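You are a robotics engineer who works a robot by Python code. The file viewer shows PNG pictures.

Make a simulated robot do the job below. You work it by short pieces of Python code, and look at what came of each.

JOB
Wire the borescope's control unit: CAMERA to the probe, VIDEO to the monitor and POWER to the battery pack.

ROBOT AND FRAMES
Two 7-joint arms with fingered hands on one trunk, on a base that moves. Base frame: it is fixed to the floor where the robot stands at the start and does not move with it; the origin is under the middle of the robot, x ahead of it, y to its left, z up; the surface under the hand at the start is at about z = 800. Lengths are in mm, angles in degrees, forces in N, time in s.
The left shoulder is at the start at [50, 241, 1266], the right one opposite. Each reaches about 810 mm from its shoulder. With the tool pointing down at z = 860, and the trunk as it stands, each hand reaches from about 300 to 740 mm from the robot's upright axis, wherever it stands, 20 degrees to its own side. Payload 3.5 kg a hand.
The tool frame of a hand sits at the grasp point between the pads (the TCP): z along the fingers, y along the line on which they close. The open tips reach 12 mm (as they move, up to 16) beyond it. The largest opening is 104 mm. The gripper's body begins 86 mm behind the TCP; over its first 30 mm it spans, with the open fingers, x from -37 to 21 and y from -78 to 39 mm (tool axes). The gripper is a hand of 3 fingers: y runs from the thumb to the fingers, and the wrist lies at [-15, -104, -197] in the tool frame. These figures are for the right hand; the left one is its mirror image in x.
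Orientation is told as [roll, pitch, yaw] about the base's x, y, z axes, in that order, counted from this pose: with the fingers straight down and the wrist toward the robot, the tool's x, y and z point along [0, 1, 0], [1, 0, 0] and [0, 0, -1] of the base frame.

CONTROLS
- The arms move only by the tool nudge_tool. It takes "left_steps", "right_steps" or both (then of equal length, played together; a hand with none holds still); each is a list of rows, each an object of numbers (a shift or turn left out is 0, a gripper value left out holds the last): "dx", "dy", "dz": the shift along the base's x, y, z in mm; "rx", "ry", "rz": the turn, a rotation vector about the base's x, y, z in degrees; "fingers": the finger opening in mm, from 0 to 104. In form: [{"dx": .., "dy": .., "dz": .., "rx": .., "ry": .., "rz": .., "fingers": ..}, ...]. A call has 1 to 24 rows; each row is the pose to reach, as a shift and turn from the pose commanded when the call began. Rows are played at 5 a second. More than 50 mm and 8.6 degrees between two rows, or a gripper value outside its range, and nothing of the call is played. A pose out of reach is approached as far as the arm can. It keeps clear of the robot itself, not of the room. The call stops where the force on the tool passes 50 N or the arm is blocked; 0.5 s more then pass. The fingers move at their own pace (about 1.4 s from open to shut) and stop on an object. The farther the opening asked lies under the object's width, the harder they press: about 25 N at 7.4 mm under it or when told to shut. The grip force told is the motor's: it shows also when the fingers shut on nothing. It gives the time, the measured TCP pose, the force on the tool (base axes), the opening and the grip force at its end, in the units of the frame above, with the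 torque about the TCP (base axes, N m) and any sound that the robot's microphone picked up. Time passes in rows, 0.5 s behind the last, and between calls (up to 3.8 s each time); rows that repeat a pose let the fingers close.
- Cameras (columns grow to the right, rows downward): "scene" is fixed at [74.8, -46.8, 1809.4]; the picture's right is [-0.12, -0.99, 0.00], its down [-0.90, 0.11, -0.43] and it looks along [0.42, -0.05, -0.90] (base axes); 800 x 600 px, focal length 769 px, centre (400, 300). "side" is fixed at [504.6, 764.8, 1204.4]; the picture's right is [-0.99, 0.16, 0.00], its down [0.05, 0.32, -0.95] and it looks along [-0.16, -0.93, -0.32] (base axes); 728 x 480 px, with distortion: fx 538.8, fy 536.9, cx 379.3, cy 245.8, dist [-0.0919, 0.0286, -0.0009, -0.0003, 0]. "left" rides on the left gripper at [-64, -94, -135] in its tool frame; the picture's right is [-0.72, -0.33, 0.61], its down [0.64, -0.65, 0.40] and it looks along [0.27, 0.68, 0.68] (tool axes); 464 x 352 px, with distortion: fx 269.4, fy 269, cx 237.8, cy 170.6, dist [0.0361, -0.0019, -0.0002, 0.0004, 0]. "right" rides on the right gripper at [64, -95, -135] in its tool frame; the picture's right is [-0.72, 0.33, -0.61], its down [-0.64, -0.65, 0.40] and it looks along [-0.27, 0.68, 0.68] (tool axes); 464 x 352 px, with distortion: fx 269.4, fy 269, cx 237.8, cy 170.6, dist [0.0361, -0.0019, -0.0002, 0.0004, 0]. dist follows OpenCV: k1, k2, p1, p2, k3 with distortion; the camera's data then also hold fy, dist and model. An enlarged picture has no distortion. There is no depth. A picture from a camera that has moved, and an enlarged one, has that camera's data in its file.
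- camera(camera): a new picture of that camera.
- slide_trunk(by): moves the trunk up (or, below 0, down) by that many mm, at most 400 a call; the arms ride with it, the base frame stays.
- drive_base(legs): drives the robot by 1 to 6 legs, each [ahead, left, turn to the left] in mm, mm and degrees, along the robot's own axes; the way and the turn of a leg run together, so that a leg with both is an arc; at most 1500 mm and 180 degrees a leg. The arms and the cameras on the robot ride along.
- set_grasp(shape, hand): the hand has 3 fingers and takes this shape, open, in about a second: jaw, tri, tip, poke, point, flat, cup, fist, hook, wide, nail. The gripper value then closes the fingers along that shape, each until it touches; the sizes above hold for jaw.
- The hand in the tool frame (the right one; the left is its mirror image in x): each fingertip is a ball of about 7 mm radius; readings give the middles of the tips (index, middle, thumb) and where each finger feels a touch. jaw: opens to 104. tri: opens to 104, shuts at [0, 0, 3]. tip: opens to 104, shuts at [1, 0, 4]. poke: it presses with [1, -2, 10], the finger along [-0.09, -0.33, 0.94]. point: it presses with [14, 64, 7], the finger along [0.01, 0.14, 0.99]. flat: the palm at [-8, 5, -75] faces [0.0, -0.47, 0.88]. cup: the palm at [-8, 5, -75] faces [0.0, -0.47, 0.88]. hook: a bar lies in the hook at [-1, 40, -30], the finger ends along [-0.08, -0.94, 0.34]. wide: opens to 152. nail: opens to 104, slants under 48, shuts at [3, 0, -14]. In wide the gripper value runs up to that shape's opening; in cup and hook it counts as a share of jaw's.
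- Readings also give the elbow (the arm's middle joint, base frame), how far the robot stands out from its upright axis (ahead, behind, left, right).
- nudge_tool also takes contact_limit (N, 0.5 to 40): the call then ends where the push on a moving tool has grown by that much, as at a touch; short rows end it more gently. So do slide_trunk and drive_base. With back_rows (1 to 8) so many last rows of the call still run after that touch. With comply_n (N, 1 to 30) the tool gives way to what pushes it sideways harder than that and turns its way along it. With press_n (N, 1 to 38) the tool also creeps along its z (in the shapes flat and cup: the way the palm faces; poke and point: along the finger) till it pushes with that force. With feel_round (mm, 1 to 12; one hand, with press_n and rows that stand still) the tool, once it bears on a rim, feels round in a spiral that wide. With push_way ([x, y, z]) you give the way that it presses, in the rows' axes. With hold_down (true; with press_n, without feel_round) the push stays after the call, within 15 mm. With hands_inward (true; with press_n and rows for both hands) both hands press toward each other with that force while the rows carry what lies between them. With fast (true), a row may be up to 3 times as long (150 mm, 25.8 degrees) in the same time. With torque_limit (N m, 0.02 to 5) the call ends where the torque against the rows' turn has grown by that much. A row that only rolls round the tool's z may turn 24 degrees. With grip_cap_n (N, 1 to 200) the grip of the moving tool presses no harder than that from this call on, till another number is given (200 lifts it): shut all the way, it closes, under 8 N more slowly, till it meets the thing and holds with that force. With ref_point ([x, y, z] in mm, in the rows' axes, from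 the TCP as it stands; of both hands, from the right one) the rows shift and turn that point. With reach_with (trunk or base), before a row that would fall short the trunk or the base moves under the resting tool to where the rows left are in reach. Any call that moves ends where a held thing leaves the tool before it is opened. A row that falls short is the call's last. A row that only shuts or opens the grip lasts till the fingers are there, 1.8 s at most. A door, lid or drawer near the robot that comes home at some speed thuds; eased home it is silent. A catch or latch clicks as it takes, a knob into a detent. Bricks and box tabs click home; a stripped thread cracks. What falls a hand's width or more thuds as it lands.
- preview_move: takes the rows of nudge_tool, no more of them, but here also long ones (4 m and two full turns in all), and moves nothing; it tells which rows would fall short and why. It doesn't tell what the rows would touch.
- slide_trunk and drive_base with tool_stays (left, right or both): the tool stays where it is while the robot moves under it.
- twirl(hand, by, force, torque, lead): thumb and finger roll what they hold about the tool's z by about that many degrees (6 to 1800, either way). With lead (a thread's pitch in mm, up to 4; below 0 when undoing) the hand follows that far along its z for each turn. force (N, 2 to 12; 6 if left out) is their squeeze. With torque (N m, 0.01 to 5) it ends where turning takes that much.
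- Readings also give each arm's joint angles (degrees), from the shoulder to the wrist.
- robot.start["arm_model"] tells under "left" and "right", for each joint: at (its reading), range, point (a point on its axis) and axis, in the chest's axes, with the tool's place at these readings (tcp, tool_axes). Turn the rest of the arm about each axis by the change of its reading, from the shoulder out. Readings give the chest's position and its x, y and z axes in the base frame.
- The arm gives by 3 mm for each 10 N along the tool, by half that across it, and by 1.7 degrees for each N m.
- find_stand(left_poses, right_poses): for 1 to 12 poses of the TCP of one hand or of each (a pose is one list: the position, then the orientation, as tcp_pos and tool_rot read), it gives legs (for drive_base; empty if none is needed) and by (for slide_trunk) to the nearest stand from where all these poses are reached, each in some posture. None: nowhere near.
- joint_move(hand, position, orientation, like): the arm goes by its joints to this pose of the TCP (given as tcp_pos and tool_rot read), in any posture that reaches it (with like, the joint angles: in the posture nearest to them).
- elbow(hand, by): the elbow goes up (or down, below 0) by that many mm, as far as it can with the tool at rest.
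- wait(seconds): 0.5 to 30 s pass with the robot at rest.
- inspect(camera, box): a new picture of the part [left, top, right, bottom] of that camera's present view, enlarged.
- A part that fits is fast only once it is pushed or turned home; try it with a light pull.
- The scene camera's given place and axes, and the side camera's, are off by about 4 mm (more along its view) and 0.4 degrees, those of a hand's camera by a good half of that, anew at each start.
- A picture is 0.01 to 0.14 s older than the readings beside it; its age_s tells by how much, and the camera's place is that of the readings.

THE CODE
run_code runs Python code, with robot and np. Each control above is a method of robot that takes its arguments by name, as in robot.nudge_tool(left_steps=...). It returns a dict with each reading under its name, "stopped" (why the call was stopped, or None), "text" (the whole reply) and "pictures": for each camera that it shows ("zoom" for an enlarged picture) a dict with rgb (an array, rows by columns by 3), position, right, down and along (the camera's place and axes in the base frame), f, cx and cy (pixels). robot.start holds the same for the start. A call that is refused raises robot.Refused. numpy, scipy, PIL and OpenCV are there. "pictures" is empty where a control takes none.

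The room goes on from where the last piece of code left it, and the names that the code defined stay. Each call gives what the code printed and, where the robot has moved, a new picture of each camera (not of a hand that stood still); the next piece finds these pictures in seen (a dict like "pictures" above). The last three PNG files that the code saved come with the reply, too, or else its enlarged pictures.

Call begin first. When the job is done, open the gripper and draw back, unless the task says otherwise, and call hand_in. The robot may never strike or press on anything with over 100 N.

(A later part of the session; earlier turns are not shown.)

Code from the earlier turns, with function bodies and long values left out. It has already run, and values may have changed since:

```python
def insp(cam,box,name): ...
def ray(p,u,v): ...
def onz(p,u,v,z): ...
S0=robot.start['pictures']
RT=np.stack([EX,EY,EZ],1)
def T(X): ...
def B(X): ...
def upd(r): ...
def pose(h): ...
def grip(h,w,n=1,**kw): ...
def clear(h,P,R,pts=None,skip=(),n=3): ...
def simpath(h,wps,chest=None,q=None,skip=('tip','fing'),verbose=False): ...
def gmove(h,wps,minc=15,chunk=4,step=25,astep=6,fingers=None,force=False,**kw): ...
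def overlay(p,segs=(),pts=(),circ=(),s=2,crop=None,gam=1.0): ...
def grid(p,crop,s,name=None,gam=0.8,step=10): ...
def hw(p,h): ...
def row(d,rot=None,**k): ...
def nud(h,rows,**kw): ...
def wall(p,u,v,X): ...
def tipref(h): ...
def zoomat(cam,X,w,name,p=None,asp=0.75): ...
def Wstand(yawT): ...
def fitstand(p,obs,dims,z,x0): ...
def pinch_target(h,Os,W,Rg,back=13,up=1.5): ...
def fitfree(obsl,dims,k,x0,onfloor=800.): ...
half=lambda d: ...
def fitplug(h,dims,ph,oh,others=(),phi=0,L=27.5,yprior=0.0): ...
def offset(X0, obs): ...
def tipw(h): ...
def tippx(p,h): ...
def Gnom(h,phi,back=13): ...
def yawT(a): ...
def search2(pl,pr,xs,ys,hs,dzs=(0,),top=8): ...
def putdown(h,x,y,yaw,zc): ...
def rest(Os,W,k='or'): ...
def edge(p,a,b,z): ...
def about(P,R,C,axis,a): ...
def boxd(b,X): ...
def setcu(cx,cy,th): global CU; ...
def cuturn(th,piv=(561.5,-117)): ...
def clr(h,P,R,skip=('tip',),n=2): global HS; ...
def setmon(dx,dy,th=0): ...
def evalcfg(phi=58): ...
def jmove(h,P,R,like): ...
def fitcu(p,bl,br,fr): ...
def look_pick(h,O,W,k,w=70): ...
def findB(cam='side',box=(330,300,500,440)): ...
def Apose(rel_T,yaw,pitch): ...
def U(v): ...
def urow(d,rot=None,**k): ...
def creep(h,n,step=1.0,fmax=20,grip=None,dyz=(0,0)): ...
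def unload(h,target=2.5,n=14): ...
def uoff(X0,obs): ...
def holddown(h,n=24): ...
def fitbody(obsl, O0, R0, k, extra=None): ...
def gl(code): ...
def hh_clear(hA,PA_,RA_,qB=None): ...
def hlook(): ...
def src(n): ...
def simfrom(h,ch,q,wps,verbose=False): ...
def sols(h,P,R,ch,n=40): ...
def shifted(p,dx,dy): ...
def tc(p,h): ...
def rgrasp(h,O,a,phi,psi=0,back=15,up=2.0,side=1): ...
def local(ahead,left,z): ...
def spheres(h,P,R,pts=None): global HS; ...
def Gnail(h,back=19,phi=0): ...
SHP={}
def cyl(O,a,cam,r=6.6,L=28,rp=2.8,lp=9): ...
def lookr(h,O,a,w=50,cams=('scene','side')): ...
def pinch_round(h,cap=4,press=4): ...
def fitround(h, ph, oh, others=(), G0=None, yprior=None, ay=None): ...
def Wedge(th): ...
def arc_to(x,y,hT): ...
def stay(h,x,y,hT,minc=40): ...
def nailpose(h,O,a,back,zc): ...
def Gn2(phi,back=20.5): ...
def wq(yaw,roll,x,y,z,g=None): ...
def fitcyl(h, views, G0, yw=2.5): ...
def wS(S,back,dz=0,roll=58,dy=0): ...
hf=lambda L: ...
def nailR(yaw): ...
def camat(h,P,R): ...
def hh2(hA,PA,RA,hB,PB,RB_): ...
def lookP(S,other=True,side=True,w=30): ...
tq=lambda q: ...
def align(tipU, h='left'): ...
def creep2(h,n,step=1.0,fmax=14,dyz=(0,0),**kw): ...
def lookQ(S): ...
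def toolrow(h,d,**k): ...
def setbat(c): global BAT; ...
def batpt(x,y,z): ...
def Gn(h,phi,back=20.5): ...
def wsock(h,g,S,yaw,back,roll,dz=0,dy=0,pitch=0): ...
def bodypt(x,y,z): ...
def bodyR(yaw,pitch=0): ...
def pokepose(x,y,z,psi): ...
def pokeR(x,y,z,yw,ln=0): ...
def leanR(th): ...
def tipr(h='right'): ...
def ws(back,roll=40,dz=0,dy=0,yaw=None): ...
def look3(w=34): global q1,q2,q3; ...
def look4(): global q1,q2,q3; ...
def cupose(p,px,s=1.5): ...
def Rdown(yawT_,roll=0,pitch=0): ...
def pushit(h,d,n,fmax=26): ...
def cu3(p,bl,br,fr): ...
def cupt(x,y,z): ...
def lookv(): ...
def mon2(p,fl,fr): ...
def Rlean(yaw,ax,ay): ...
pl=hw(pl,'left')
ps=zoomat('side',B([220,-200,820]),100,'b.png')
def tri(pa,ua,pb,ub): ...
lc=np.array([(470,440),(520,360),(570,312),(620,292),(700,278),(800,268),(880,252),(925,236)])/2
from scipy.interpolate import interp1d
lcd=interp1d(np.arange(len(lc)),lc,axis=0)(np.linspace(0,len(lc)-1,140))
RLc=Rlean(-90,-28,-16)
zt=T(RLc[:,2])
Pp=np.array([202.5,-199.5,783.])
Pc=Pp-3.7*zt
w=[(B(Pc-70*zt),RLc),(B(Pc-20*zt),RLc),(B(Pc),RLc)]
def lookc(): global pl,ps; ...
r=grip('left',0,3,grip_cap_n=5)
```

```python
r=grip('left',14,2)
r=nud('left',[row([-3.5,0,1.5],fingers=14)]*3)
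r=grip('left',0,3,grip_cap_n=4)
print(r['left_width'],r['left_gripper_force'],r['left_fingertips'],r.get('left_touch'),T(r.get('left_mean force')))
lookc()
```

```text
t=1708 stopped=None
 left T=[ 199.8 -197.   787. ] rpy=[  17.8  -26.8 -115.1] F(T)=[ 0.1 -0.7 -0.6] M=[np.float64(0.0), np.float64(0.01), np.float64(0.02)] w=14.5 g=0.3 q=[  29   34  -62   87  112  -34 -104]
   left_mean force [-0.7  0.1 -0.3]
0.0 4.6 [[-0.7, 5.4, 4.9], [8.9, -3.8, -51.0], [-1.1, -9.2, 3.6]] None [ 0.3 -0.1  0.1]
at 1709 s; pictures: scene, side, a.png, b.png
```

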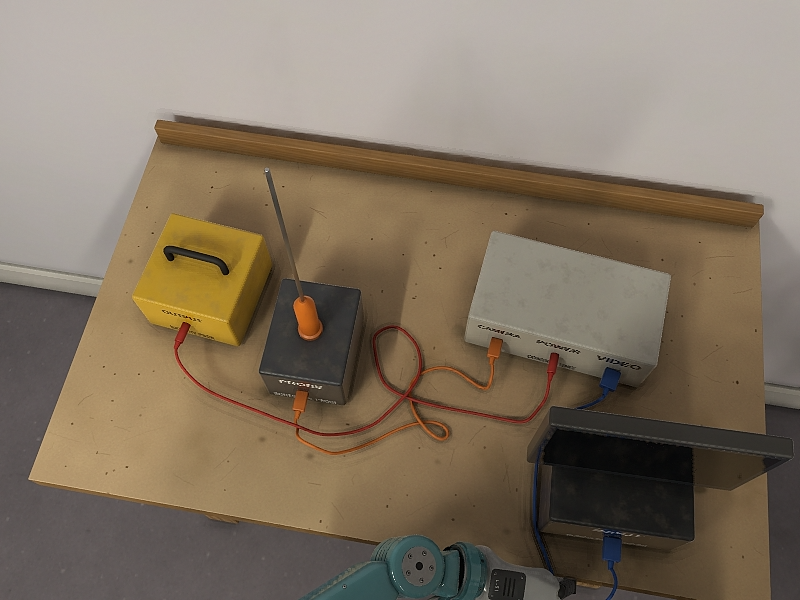

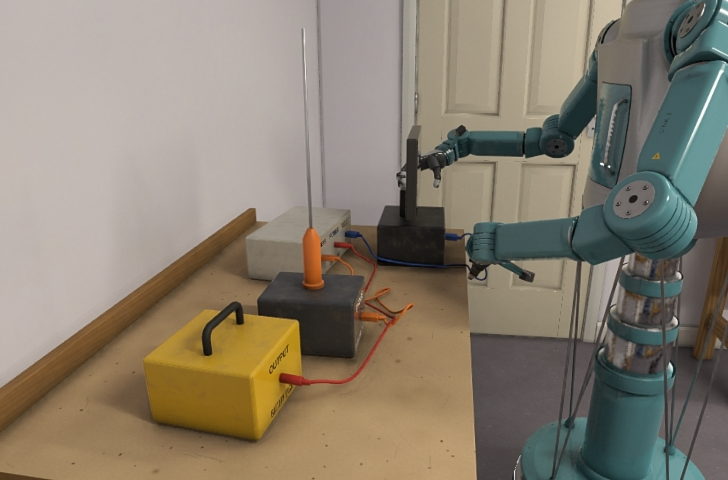

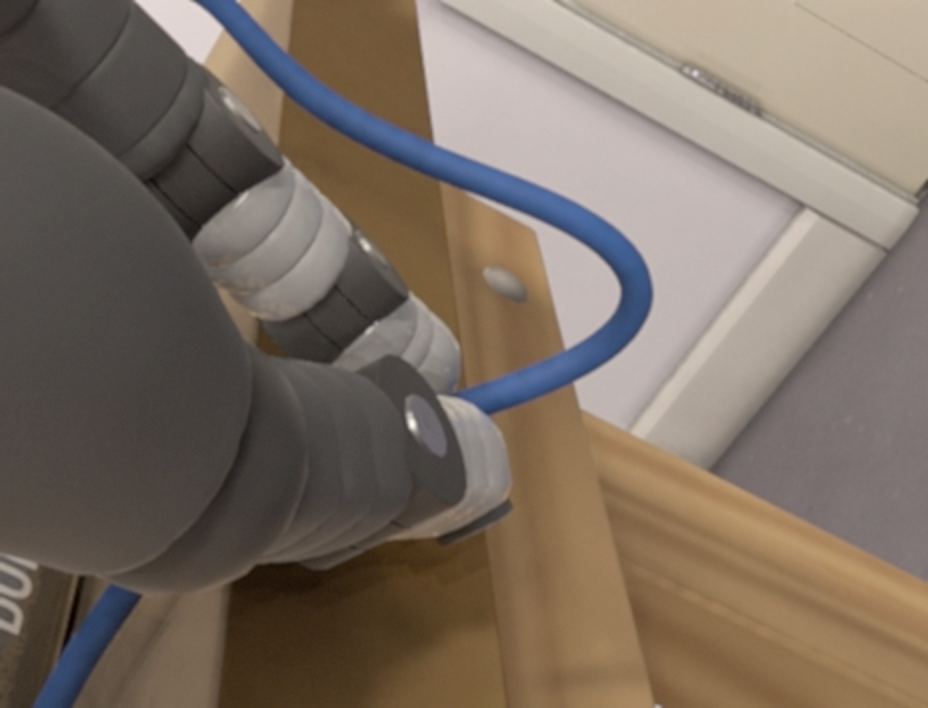

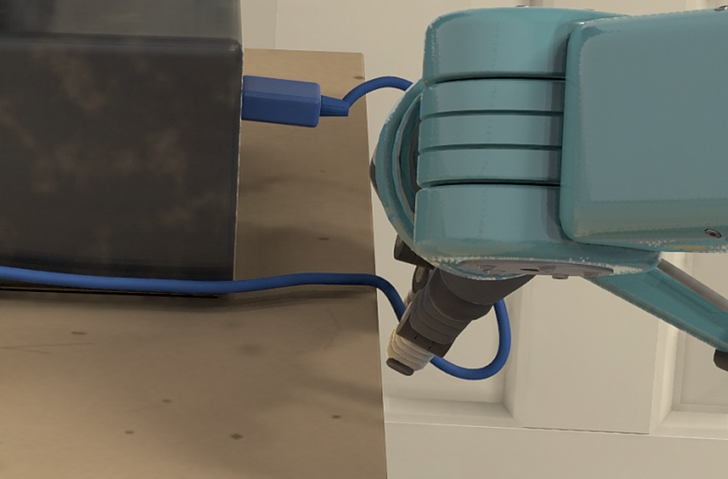

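```python
w=[(B([200,-195,800]),RLc),(B([201,-188,818]),RLc)]
print(simpath('left',w+[(B([212,-170,830]),RLc),(B([240,-135,832]),RLc)]))
r=gmove('left',w,contact_limit=2.2,step=8)
lookc(); p=zoomat('scene',cupt(-90,-81,844),70,'c.png'); grid(p,(0,0,800,600),1,'c.png',gam=0.8,step=25)
```

```text
(('hand/table', 53), ('tip/table', 6), np.float64(0.0), array([  33,   41,  -57,   88,  118,  -42, -103]))
sim (('hand/table', 53), ('tip/table', 6), np.float64(0.0), array([ 31,  38, -63,  94, 110, -32, -97]))
t=1712 stopped=None
 left T=[ 200.9 -190.2  818.3] rpy=[  17.8  -26.8 -115.1] F(T)=[-0.3  0.2 -0.4] M=[np.float64(0.04), np.float64(-0.01), np.float64(-0.03)] w=0.0 g=3.8 q=[ 32  38 -64  94 111 -32 -97]
 clear [('tip/table', 9), ('fing/table', 21), ('fing/blin', 44)] elbow [   0.1  187.3 1033.7]
at 1712 s; pictures: scene, left, side, a.png, b.png, c.png
```

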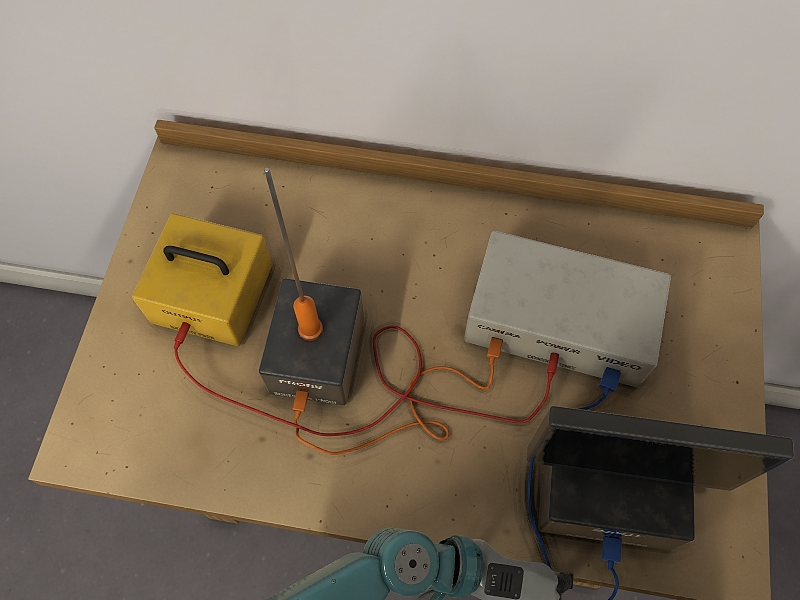

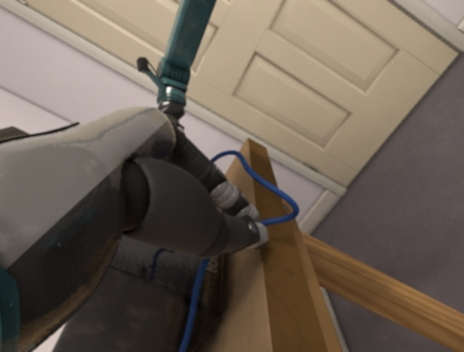

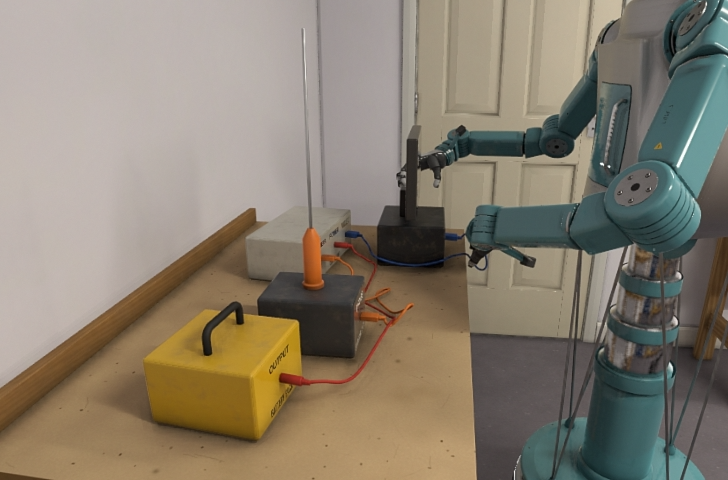

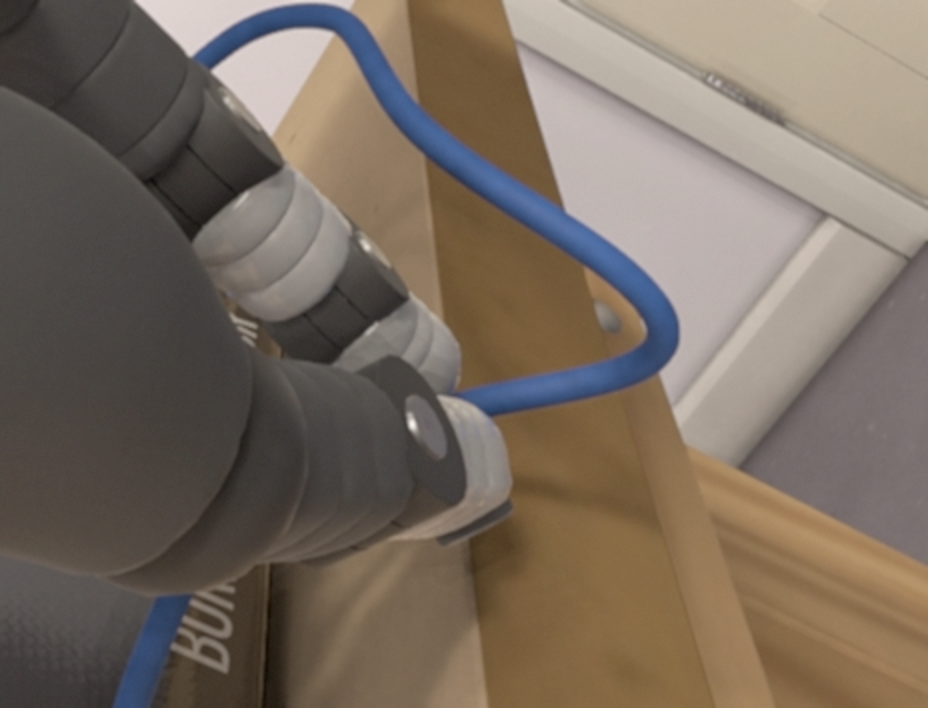

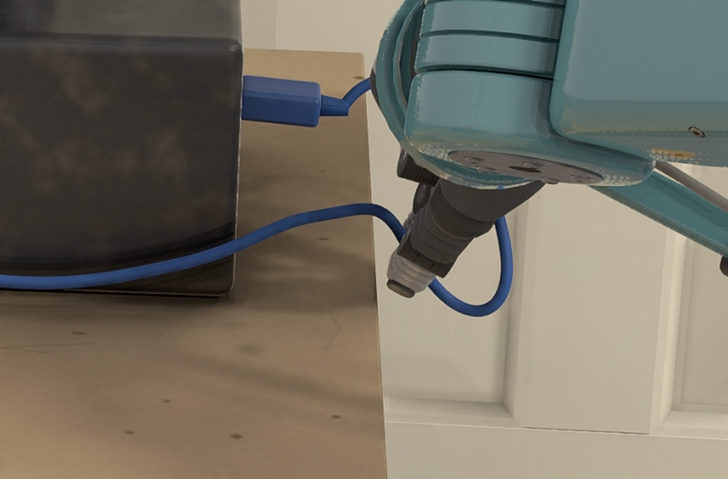

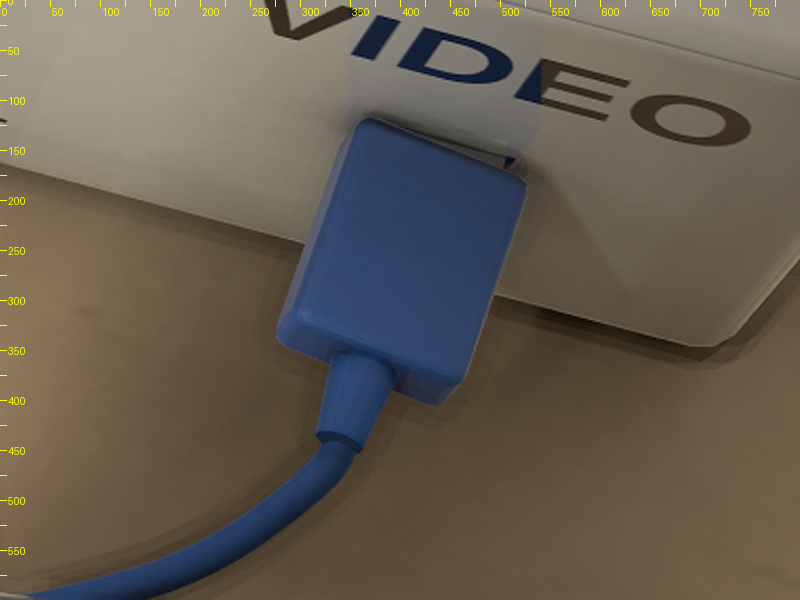

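```python
w=[(B([210,-175,832]),RLc),(B([232,-160,834]),RLc)]
r=gmove('left',w,contact_limit=2.2,step=8)
ps=zoomat('side',B([330,-200,825]),190,'b.png'); overlay(ps,s=1,gam=0.8).save('b.png')
p=zoomat('scene',cupt(-90,-81,844),70,'c.png'); grid(p,(0,0,800,600),1,'c.png',gam=0.8,step=25)
```

```text
sim (('hand/mon', 55), ('tip/table', 20), np.float64(0.0), array([ 35,  40, -61,  91, 115, -38, -99]))
t=1715 stopped=None
 left T=[ 229.6 -159.3  834.3] rpy=[  18.4  -26.8 -114.9] F(T)=[ 0.2 -0.2 -0.2] M=[np.float64(-0.02), np.float64(-0.02), np.float64(0.0)] w=0.0 g=4.0 q=[ 34  40 -60  91 114 -38 -99]
 clear [('fing/mon', 22), ('tip/table', 22), ('tip/mon', 26)] elbow [   4.8  194.5 1043.6]
at 1715 s; pictures: scene, left, side, b.png, c.png
```

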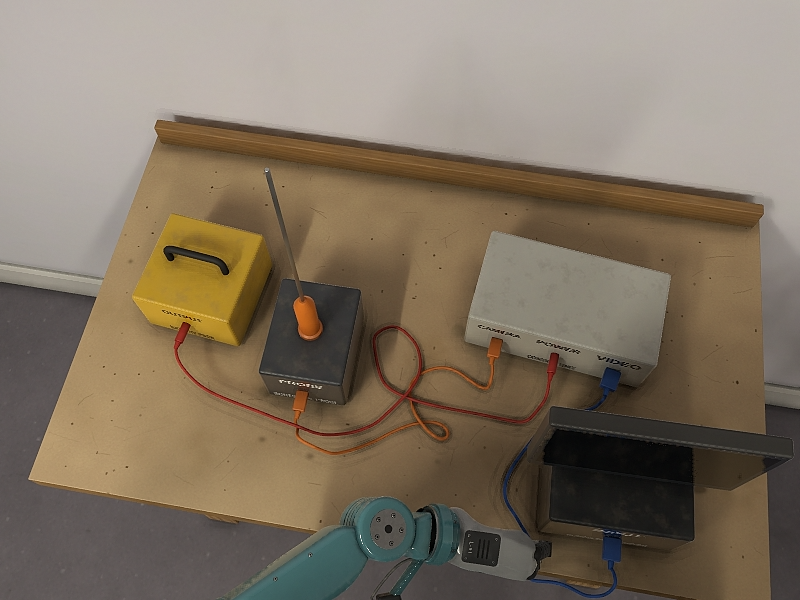

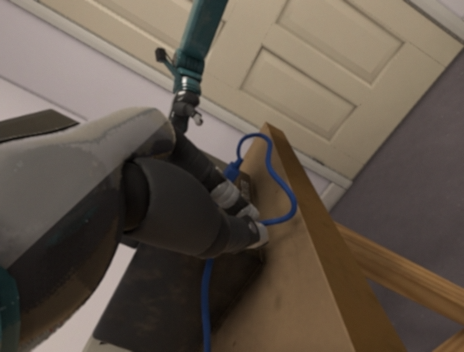

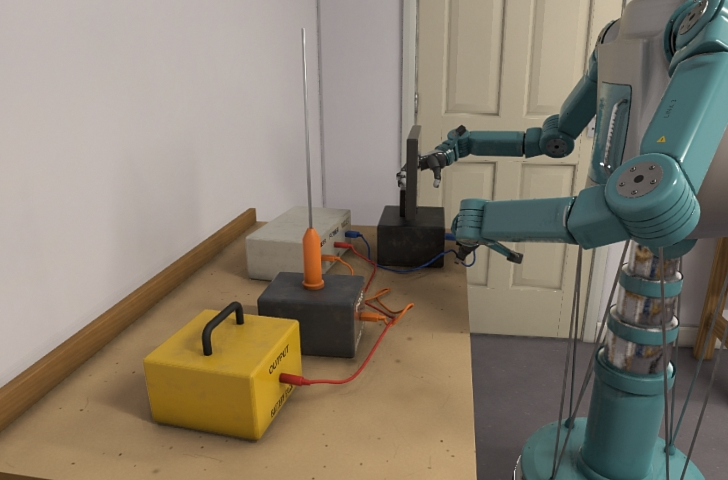

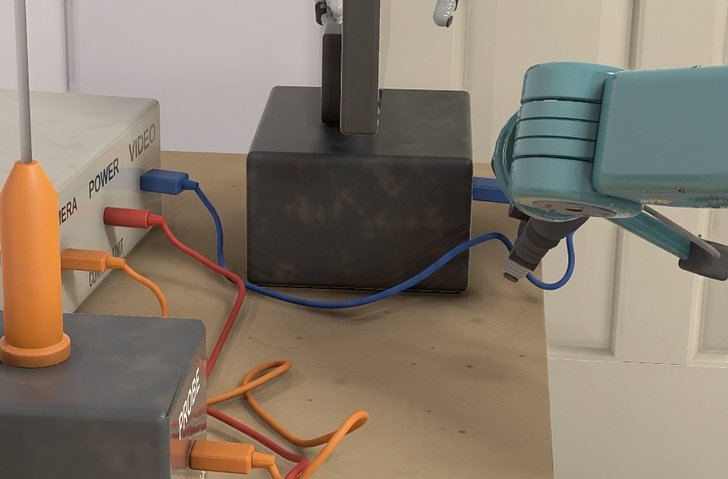

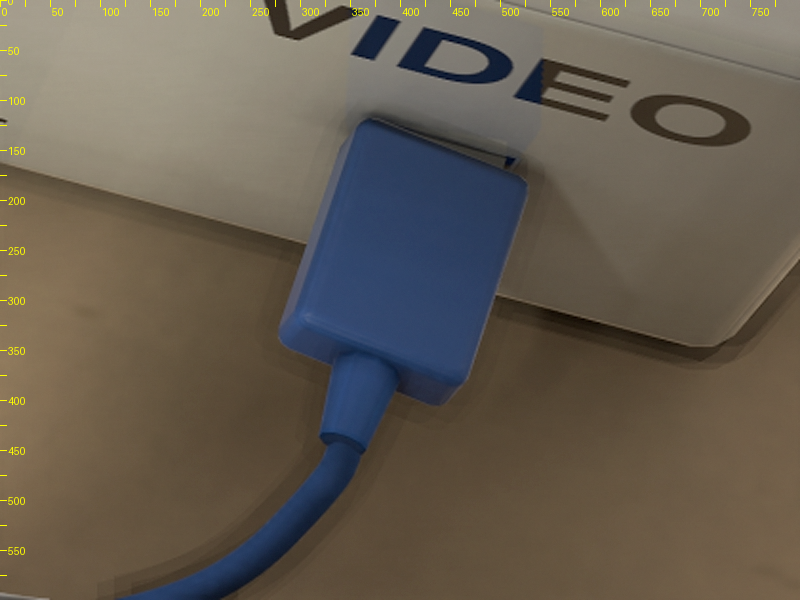

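```python
r=gmove('left',[(B([235,-160,823]),RLc)],contact_limit=2.0,step=6)
r=grip('left',16,2)
P_,_=pose('left'); Pn=T(P_)
r=gmove('left',[(B(Pn-25*zt),RLc),(B(Pn-80*zt),RLc)],contact_limit=2.0,step=12)
ps=zoomat('side',B([330,-200,825]),190,'b.png'); overlay(ps,s=1,gam=0.8).save('b.png')
p=zoomat('scene',cupt(-90,-81,844),70,'c.png'); grid(p,(0,0,800,600),1,'c.png',gam=0.8,step=25)
p=zoomat('scene',B([245,-253,844]),70,'a.png'); grid(p,(0,0,800,600),1,'a.png',gam=0.6,step=25)
```

```text
sim (('hand/mon', 50), ('tip/table', 11), np.float64(0.0), array([  34,   38,  -59,   88,  115,  -39, -102]))
t=1716 stopped=None
 left T=[ 237.7 -158.7  822.9] rpy=[  17.7  -26.9 -114.5] F(T)=[ 0.3 -0.5  0.4] M=[np.float64(0.03), np.float64(-0.02), np.float64(0.0)] w=0.0 g=4.5 q=[  34   38  -59   87  115  -39 -102]
 clear [('tip/table', 10), ('fing/mon', 15), ('tip/mon', 20)] elbow [   6.4  186.9 1035.1]
sim (('hand/mon', 58), ('fing/mon', 19), np.float64(0.3), array([ 35,  51, -57, 103, 116, -39, -93]))
t=1721 stopped=None
 left T=[ 218.3 -123.5  890.3] rpy=[  17.8  -26.9 -115.1] F(T)=[-0.2  0.1 -0.3] M=[np.float64(-0.01), np.float64(0.01), np.float64(0.03)] w=14.8 g=0.0 q=[ 35  51 -58 103 116 -39 -93]
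 clear [('tip/mon', 50), ('fing/mon', 55), ('tip/table', 77)] elbow [  -8.3  236.5 1083. ]
at 1721 s; pictures: scene, left, side, b.png, c.png, a.png
```

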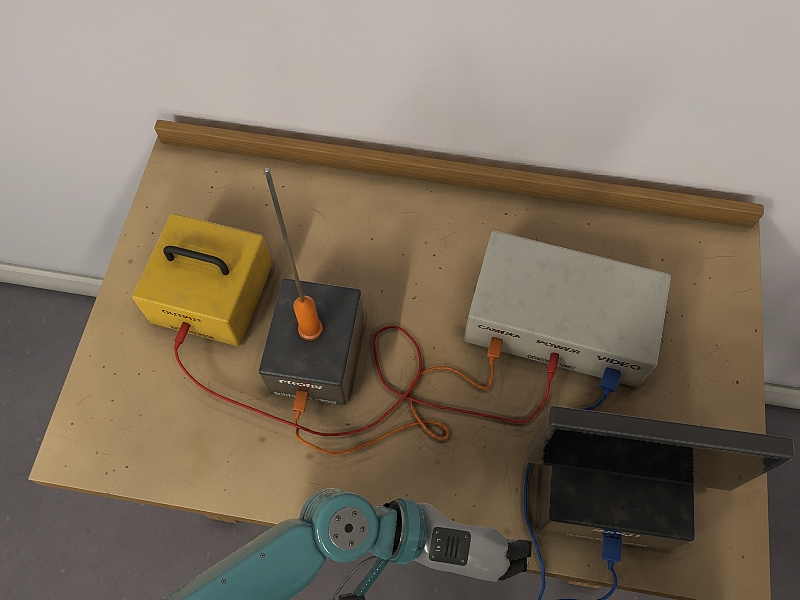

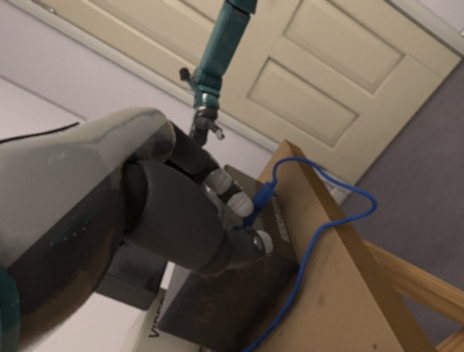

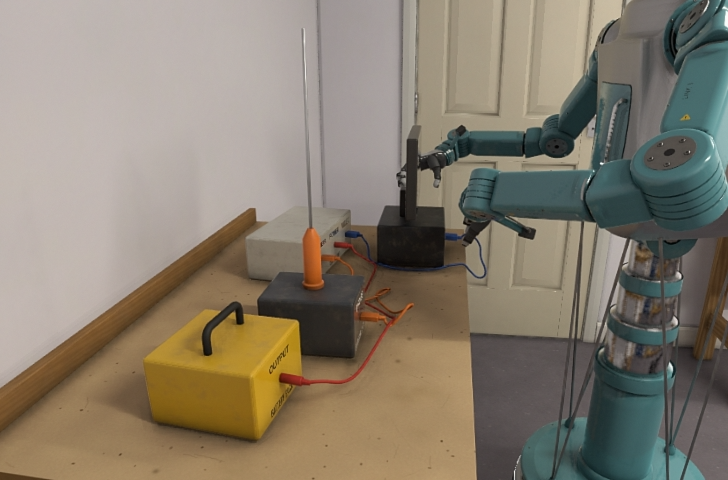

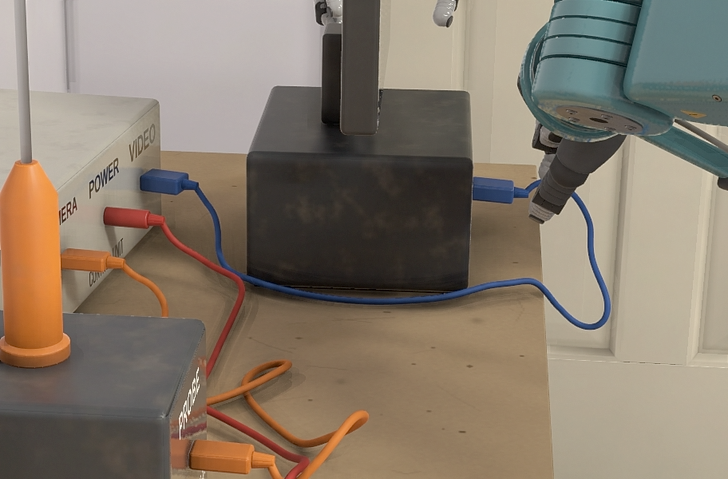

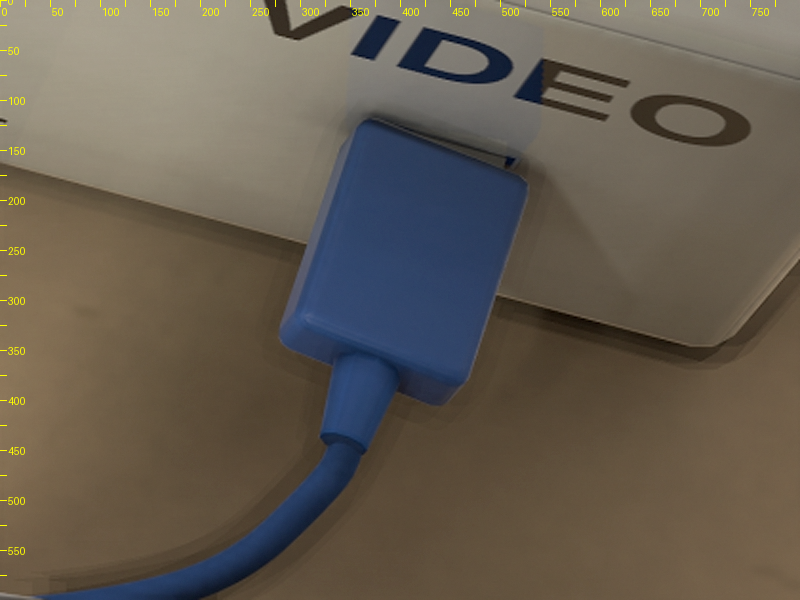

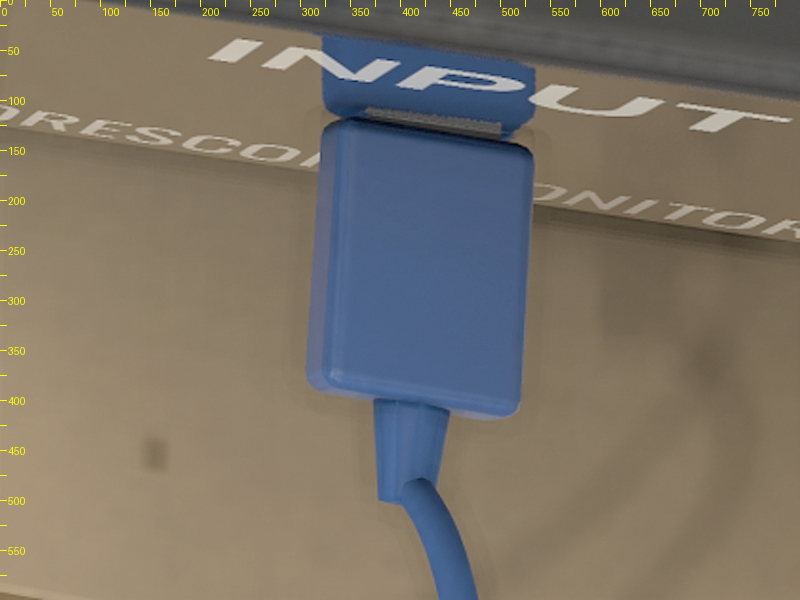

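```python
p=S0['scene']; pz=zoomat('scene',cupt(-90,-81,844),70,'c.png')
for nm,(u,v) in dict(fl=(362,118),fr=(531,178),rl=(298,316),rr=(471,380)).items(): print(nm,T(onz(pz,u,v,849.5)))
print('relief end',T(onz(pz,343,440,846)), 'socket',T(cupt(-70,-81,844)))
SHP['right']='tip'
for yw in (85,92,100):
  for ax in (15,25,35):
    for ay in (0,-10):
        Rr=Rlean(yw,ax,ay); Pt=np.array([441,-253,843.]); Pc=Pt-T(Rr@np.array([0,7,4.]))
        print(yw,ax,ay,np.round(Pc),[c for c in clear('right',B(Pc),Rr,None,n=8) if 'blv' not in c[0]][:5])
SHP.pop('right')
```

```text
fl [ 479.  -235.3  849.5]
fr [ 474.8 -255.   849.5]
rl [ 453.6 -229.3  849.5]
rr [ 449.1 -249.3  849.5]
relief end [ 440.8 -236.   846. ] socket [ 479.4 -244.9  844. ]
85 15 0 [ 440. -261.  845.] [('cam/screen', 1), ('fing/cu', 13), ('tip/cu', 21), ('fing/mon', 22), ('tip/mon', 28)]
85 15 -10 [ 440. -261.  845.] [('cam/screen', -17), ('fing/mon', 13), ('wrist/screen', 20), ('fing/cu', 20), ('hand/mon', 25)]
85 25 0 [ 440. -261.  844.] [('cam/screen', 5), ('fing/cu', 12), ('tip/cu', 18), ('fing/mon', 19), ('hand/mon', 24)]
85 25 -10 [ 440. -261.  844.] [('cam/screen', -4), ('fing/mon', 9), ('hand/mon', 14), ('fing/cu', 19), ('tip/cu', 27)]
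85 35 0 [ 440. -261.  842.] [('fing/cu', 11), ('cam/screen', 16), ('hand/mon', 17), ('fing/mon', 17), ('tip/cu', 19)]
85 35 -10 [ 441. -261.  842.] [('hand/mon', 8), ('fing/mon', 10), ('cam/screen', 17), ('fing/cu', 18), ('tip/cu', 26)]
92 15 0 [ 441. -261.  845.] [('cam/screen', 13), ('fing/cu', 14), ('tip/cu', 20), ('fing/mon', 20), ('tip/mon', 29)]
92 15 -10 [ 441. -261.  845.] [('cam/screen', -4), ('fing/mon', 13), ('fing/cu', 21), ('tip/cu', 25), ('hand/mon', 27)]
92 25 0 [ 441. -261.  844.] [('fing/cu', 14), ('tip/cu', 17), ('cam/screen', 20), ('fing/mon', 20), ('hand/mon', 28)]
92 25 -10 [ 441. -261.  844.] [('cam/screen', 9), ('fing/mon', 13), ('hand/mon', 18), ('fing/cu', 20), ('tip/cu', 25)]
92 35 0 [ 441. -261.  842.] [('fing/cu', 13), ('tip/cu', 17), ('fing/mon', 20), ('hand/mon', 21), ('hand/cu', 28)]
92 35 -10 [ 441. -261.  842.] [('hand/mon', 12), ('fing/mon', 12), ('fing/cu', 18), ('tip/cu', 25), ('tip/mon', 29)]
100 15 0 [ 442. -261.  845.] [('fing/cu', 13), ('fing/mon', 17), ('tip/cu', 19), ('tip/mon', 29), ('cam/screen', 30)]
100 15 -10 [ 442. -261.  845.] [('fing/mon', 10), ('cam/screen', 13), ('fing/cu', 21), ('tip/cu', 23), ('hand/mon', 27)]
100 25 0 [ 442. -261.  844.] [('fing/cu', 13), ('tip/cu', 16), ('fing/mon', 17), ('hand/cu', 28), ('tip/mon', 29)]
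100 25 -10 [ 442. -261.  844.] [('fing/mon', 10), ('fing/cu', 19), ('hand/mon', 21), ('tip/cu', 23), ('cam/screen', 25)]
100 35 0 [ 442. -261.  842.] [('fing/cu', 12), ('tip/cu', 16), ('fing/mon', 17), ('hand/mon', 24), ('hand/cu', 27)]
100 35 -10 [ 442. -261.  843.] [('fing/mon', 9), ('hand/mon', 14), ('fing/cu', 18), ('tip/cu', 23), ('tip/mon', 29)]
at 1721 s; pictures: c.png
```

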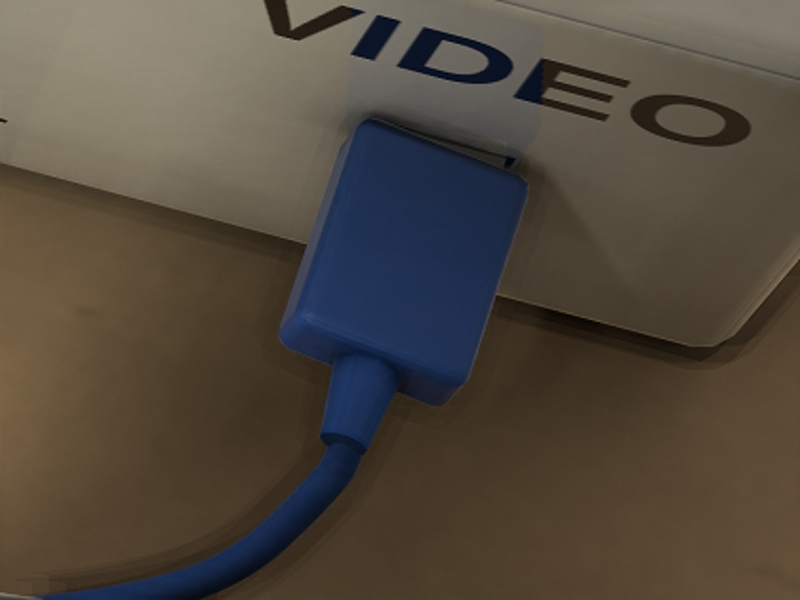

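```python
pz=zoomat('scene',B([245,-253,844]),70,'a.png'); grid(pz,(0,0,800,600),1,'a.png',gam=0.6,step=25)
for nm,(u,v) in dict(fl=(336,117),fr=(535,142),rl=(322,390),rr=(521,418)).items(): print(nm,T(onz(pz,u,v,848)))
ps=zoomat('side',B([245,-253,844]),44,'b.png'); 
overlay(ps,pts=[B([236,-243,836.5]),B([236,-243,847])],s=1,gam=0.7).save('b.png')
pl=zoomat('left',B([240,-253,844]),80,'c.png'); pl=hw(pl,'left'); overlay(pl,pts=[B([236,-243,836.5]),B([236,-243,847])],s=2,gam=0.7).save('c.png')
```

```text
fl [ 261.6 -244.1  848. ]
fr [ 262.5 -264.9  848. ]
rl [ 233.7 -244.1  848. ]
rr [ 234.4 -264.7  848. ]
at 1721 s; pictures: a.png, b.png, c.png
```

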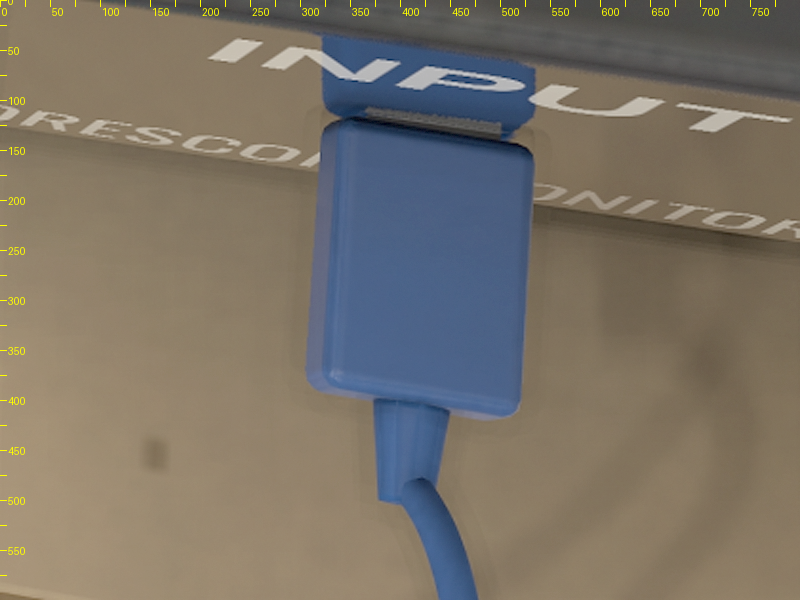

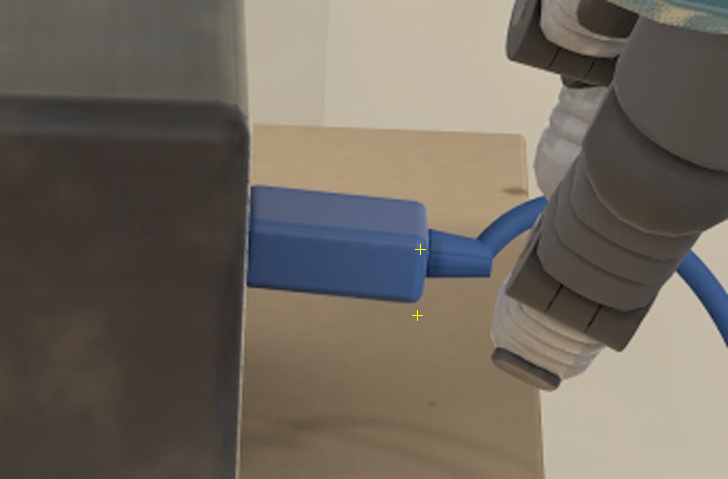

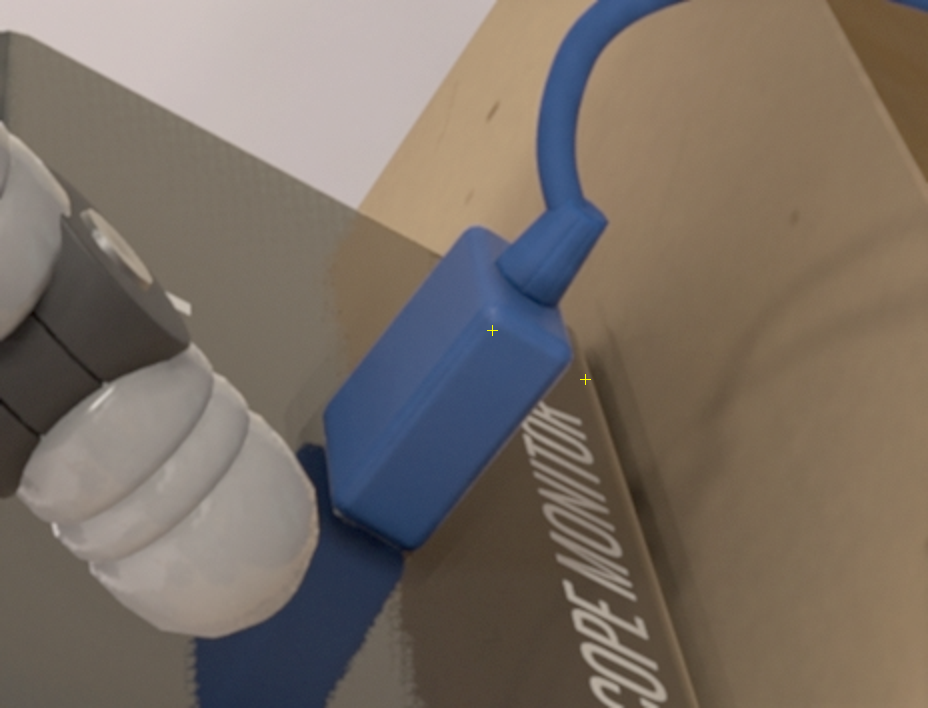

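```python
t1=tri(pl,(490/2,305/2),ps,(425,237)); t2=tri(pl,(573/2,355/2),ps,(421,303)); print(t1,t2)
E=(t1[0]+t2[0])/2
r=grip('left',0,2,grip_cap_n=12); print(r['left_fingertips'])
RLp=Rlean(-90,-30,-12); zt=T(RLp[:,2])
tipI=np.array(r['left_fingertips'][0])
Pb=E+np.array([-12,1.0,0]); Pc=Pb-T(RLp@tipI); print(E,Pc)
w=[(B(Pc+[-3,40,15]),RLp),(B(Pc+[0,10,0]),RLp),(B(Pc),RLp)]
print(simpath('left',w+[(B(Pc+[8,0,0]),RLp)]), clear('left',B(Pc+[8,0,0]),RLp,None,n=6))
r=gmove('left',w[:1])
if r is not None: r=gmove('left',w[1:],contact_limit=1.8,step=10)
def looki():
    global pl,ps
    pl=insp('left',[185,150,295,234],'a.png'); pl=hw(pl,'left'); overlay(pl,s=2,gam=0.7).save('a.png')
    ps=zoomat('side',B([245,-253,844]),44,'b.png'); overlay(ps,s=1,gam=0.7).save('b.png')
    pz=zoomat('scene',B([245,-253,844]),70,'c.png'); grid(pz,(0,0,800,600),1,'c.png',gam=0.6,step=25)
looki()
```

```text
(array([ 235.3, -246.9,  847.5]), 0.5) (array([ 235.5, -246. ,  837.7]), 0.2)
[[-1.9, 4.1, 3.7], [8.8, -2.9, -52.2], [0.2, -5.0, 3.6]]
[ 235.4 -246.5  842.6] [ 225.  -240.1  844.1]
(('hand/mon', 24), ('tip/blin', -12), np.float64(0.5), array([ 40,  30, -66,  87, 109, -35, -88])) [('tip/blin', -13), ('fing/blin', 2), ('fing/mon', 17), ('tip/mon', 22), ('hand/mon', 23), ('tip/table', 31)]
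sim (('hand/mon', 54), ('tip/blin', 28), np.float64(0.0), array([ 38,  38, -64,  94, 112, -36, -88]))
t=1724 stopped=None
 left T=[ 219.7 -200.4  857.6] rpy=[  14.2  -29.2 -113.5] F(T)=[-0.8  1.1 -0.3] M=[np.float64(0.0), np.float64(0.01), np.float64(0.0)] w=0.1 g=12.2 q=[ 38  38 -64  95 111 -35 -89]
 clear [('tip/blin', 28), ('fing/mon', 31), ('fing/blin', 34)] elbow [  19.1  183.9 1044.7]
sim (('hand/mon', 29), ('tip/blin', -7), np.float64(0.5), array([ 39,  31, -67,  89, 109, -33, -87]))
t=1727 stopped=None
 left T=[ 227.2 -238.   847.1] rpy=[  13.8  -29.3 -113.4] F(T)=[ 0.8 -0.1 -0.2] M=[np.float64(-0.01), np.float64(0.03), np.float64(-0.01)] w=0.1 g=11.5 q=[ 39  31 -66  89 108 -34 -87]
 clear [('tip/blin', -9), ('fing/blin', 4), ('fing/mon', 23)] elbow [  31.7  151.5 1033.8]
at 1728 s; pictures: scene, left, side, a.png, b.png, c.png
```

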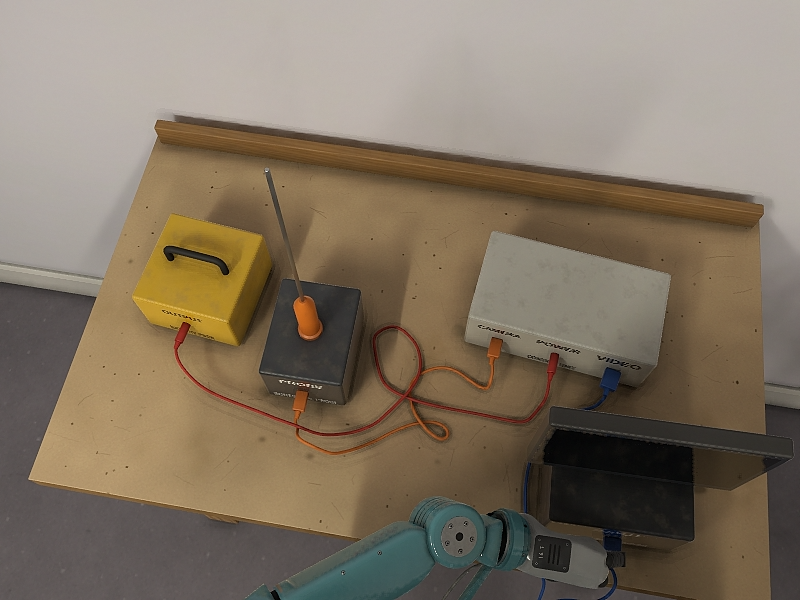

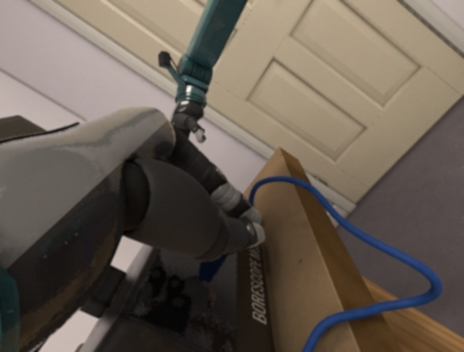

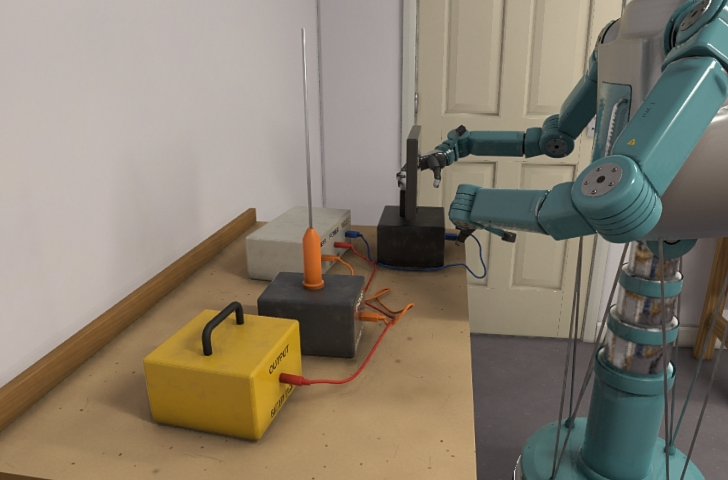

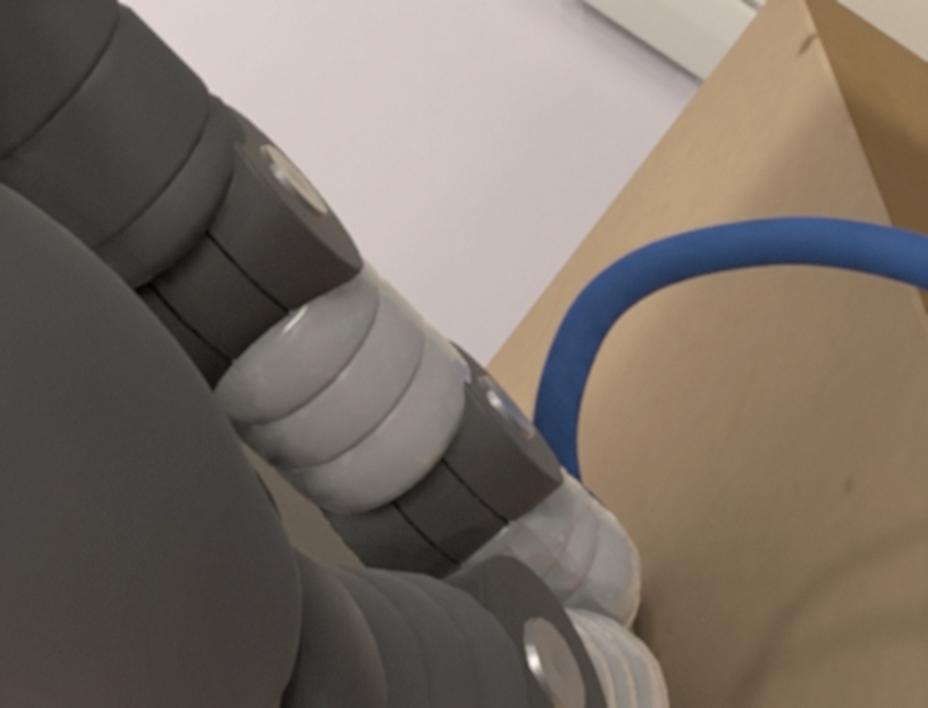

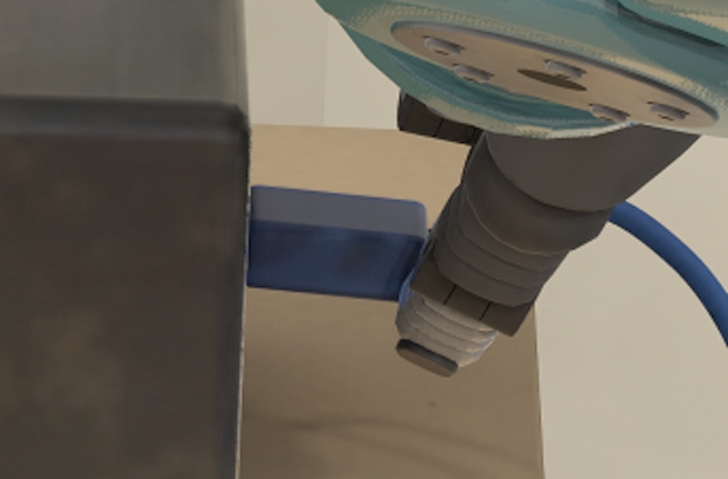

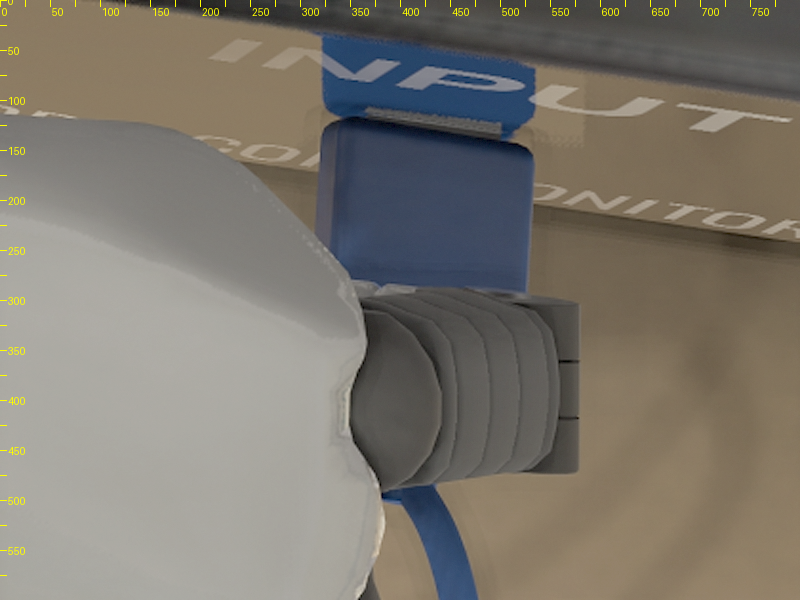

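```python
r=nud('left',[row([-2,0,0]),row([-2,-2.5,-2.5]),row([-2,-2.5,-2.5]),row([-2,-2.5,-2.5])])
def press(h,d,n,fmax=7,flat=4):
    d=np.array(d,float); u=d/np.linalg.norm(d)
    for i in range(n):
        r=upd(robot.nudge_tool(**{h+'_steps':[row(d)]*3})); F=T(r[h+'_mean force'])
        print(i,T(r[h+'_tcp_pos']),'F',F,r[h+'_fingertips'][0],r.get(h+'_touch'),r.get('heard'))
        if r.get('heard') or -F@u>fmax or np.linalg.norm(F-u*(F@u))>flat or r['stopped']: break
    return r
r=press('left',[1.0,0,0],9)
looki()
```

```text
t=1731 stopped=None
 left T=[ 223.8 -241.1  844.9] rpy=[  13.8  -29.4 -113.4] F(T)=[-0.3  0.2  0.4] M=[np.float64(-0.02), np.float64(0.0), np.float64(0.01)] w=0.1 g=12.2 q=[ 39  30 -66  89 108 -34 -87]
   left_mean force [-0. -0.  0.]
0 [ 223.8 -241.2  844.9] F [-0.2  0.3 -0.6] [-1.2, 2.9, 3.4] None None
1 [ 227.1 -241.7  843.6] F [0.1 0.  0.1] [-1.2, 2.9, 3.4] None None
2 [ 228.2 -239.8  844.5] F [ 0.3  0.  -0.3] [-1.2, 2.9, 3.4] None None
3 [ 227.1 -240.5  843.9] F [-1.   0.5 -0.6] [-1.6, -1.6, 4.1] None None
4 [ 228.9 -240.6  842.9] F [-4.3  1.1 -0.1] [-2.1, -0.9, 1.6] None None
5 [ 229.  -240.5  842.8] F [-4.4  0.9 -0.1] [-2.1, -0.9, 1.6] None None
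6 [ 228.8 -240.4  842.8] F [-5.8  1.3 -0.1] [-2.7, -2.4, 2.3] None None
7 [ 228.9 -240.3  842.8] F [-7.2  1.7 -0.2] [-2.7, -2.4, 2.3] [[2.4, -0.9, 3.8], None, None] None
at 1737 s; pictures: scene, left, side, a.png, b.png, c.png
```

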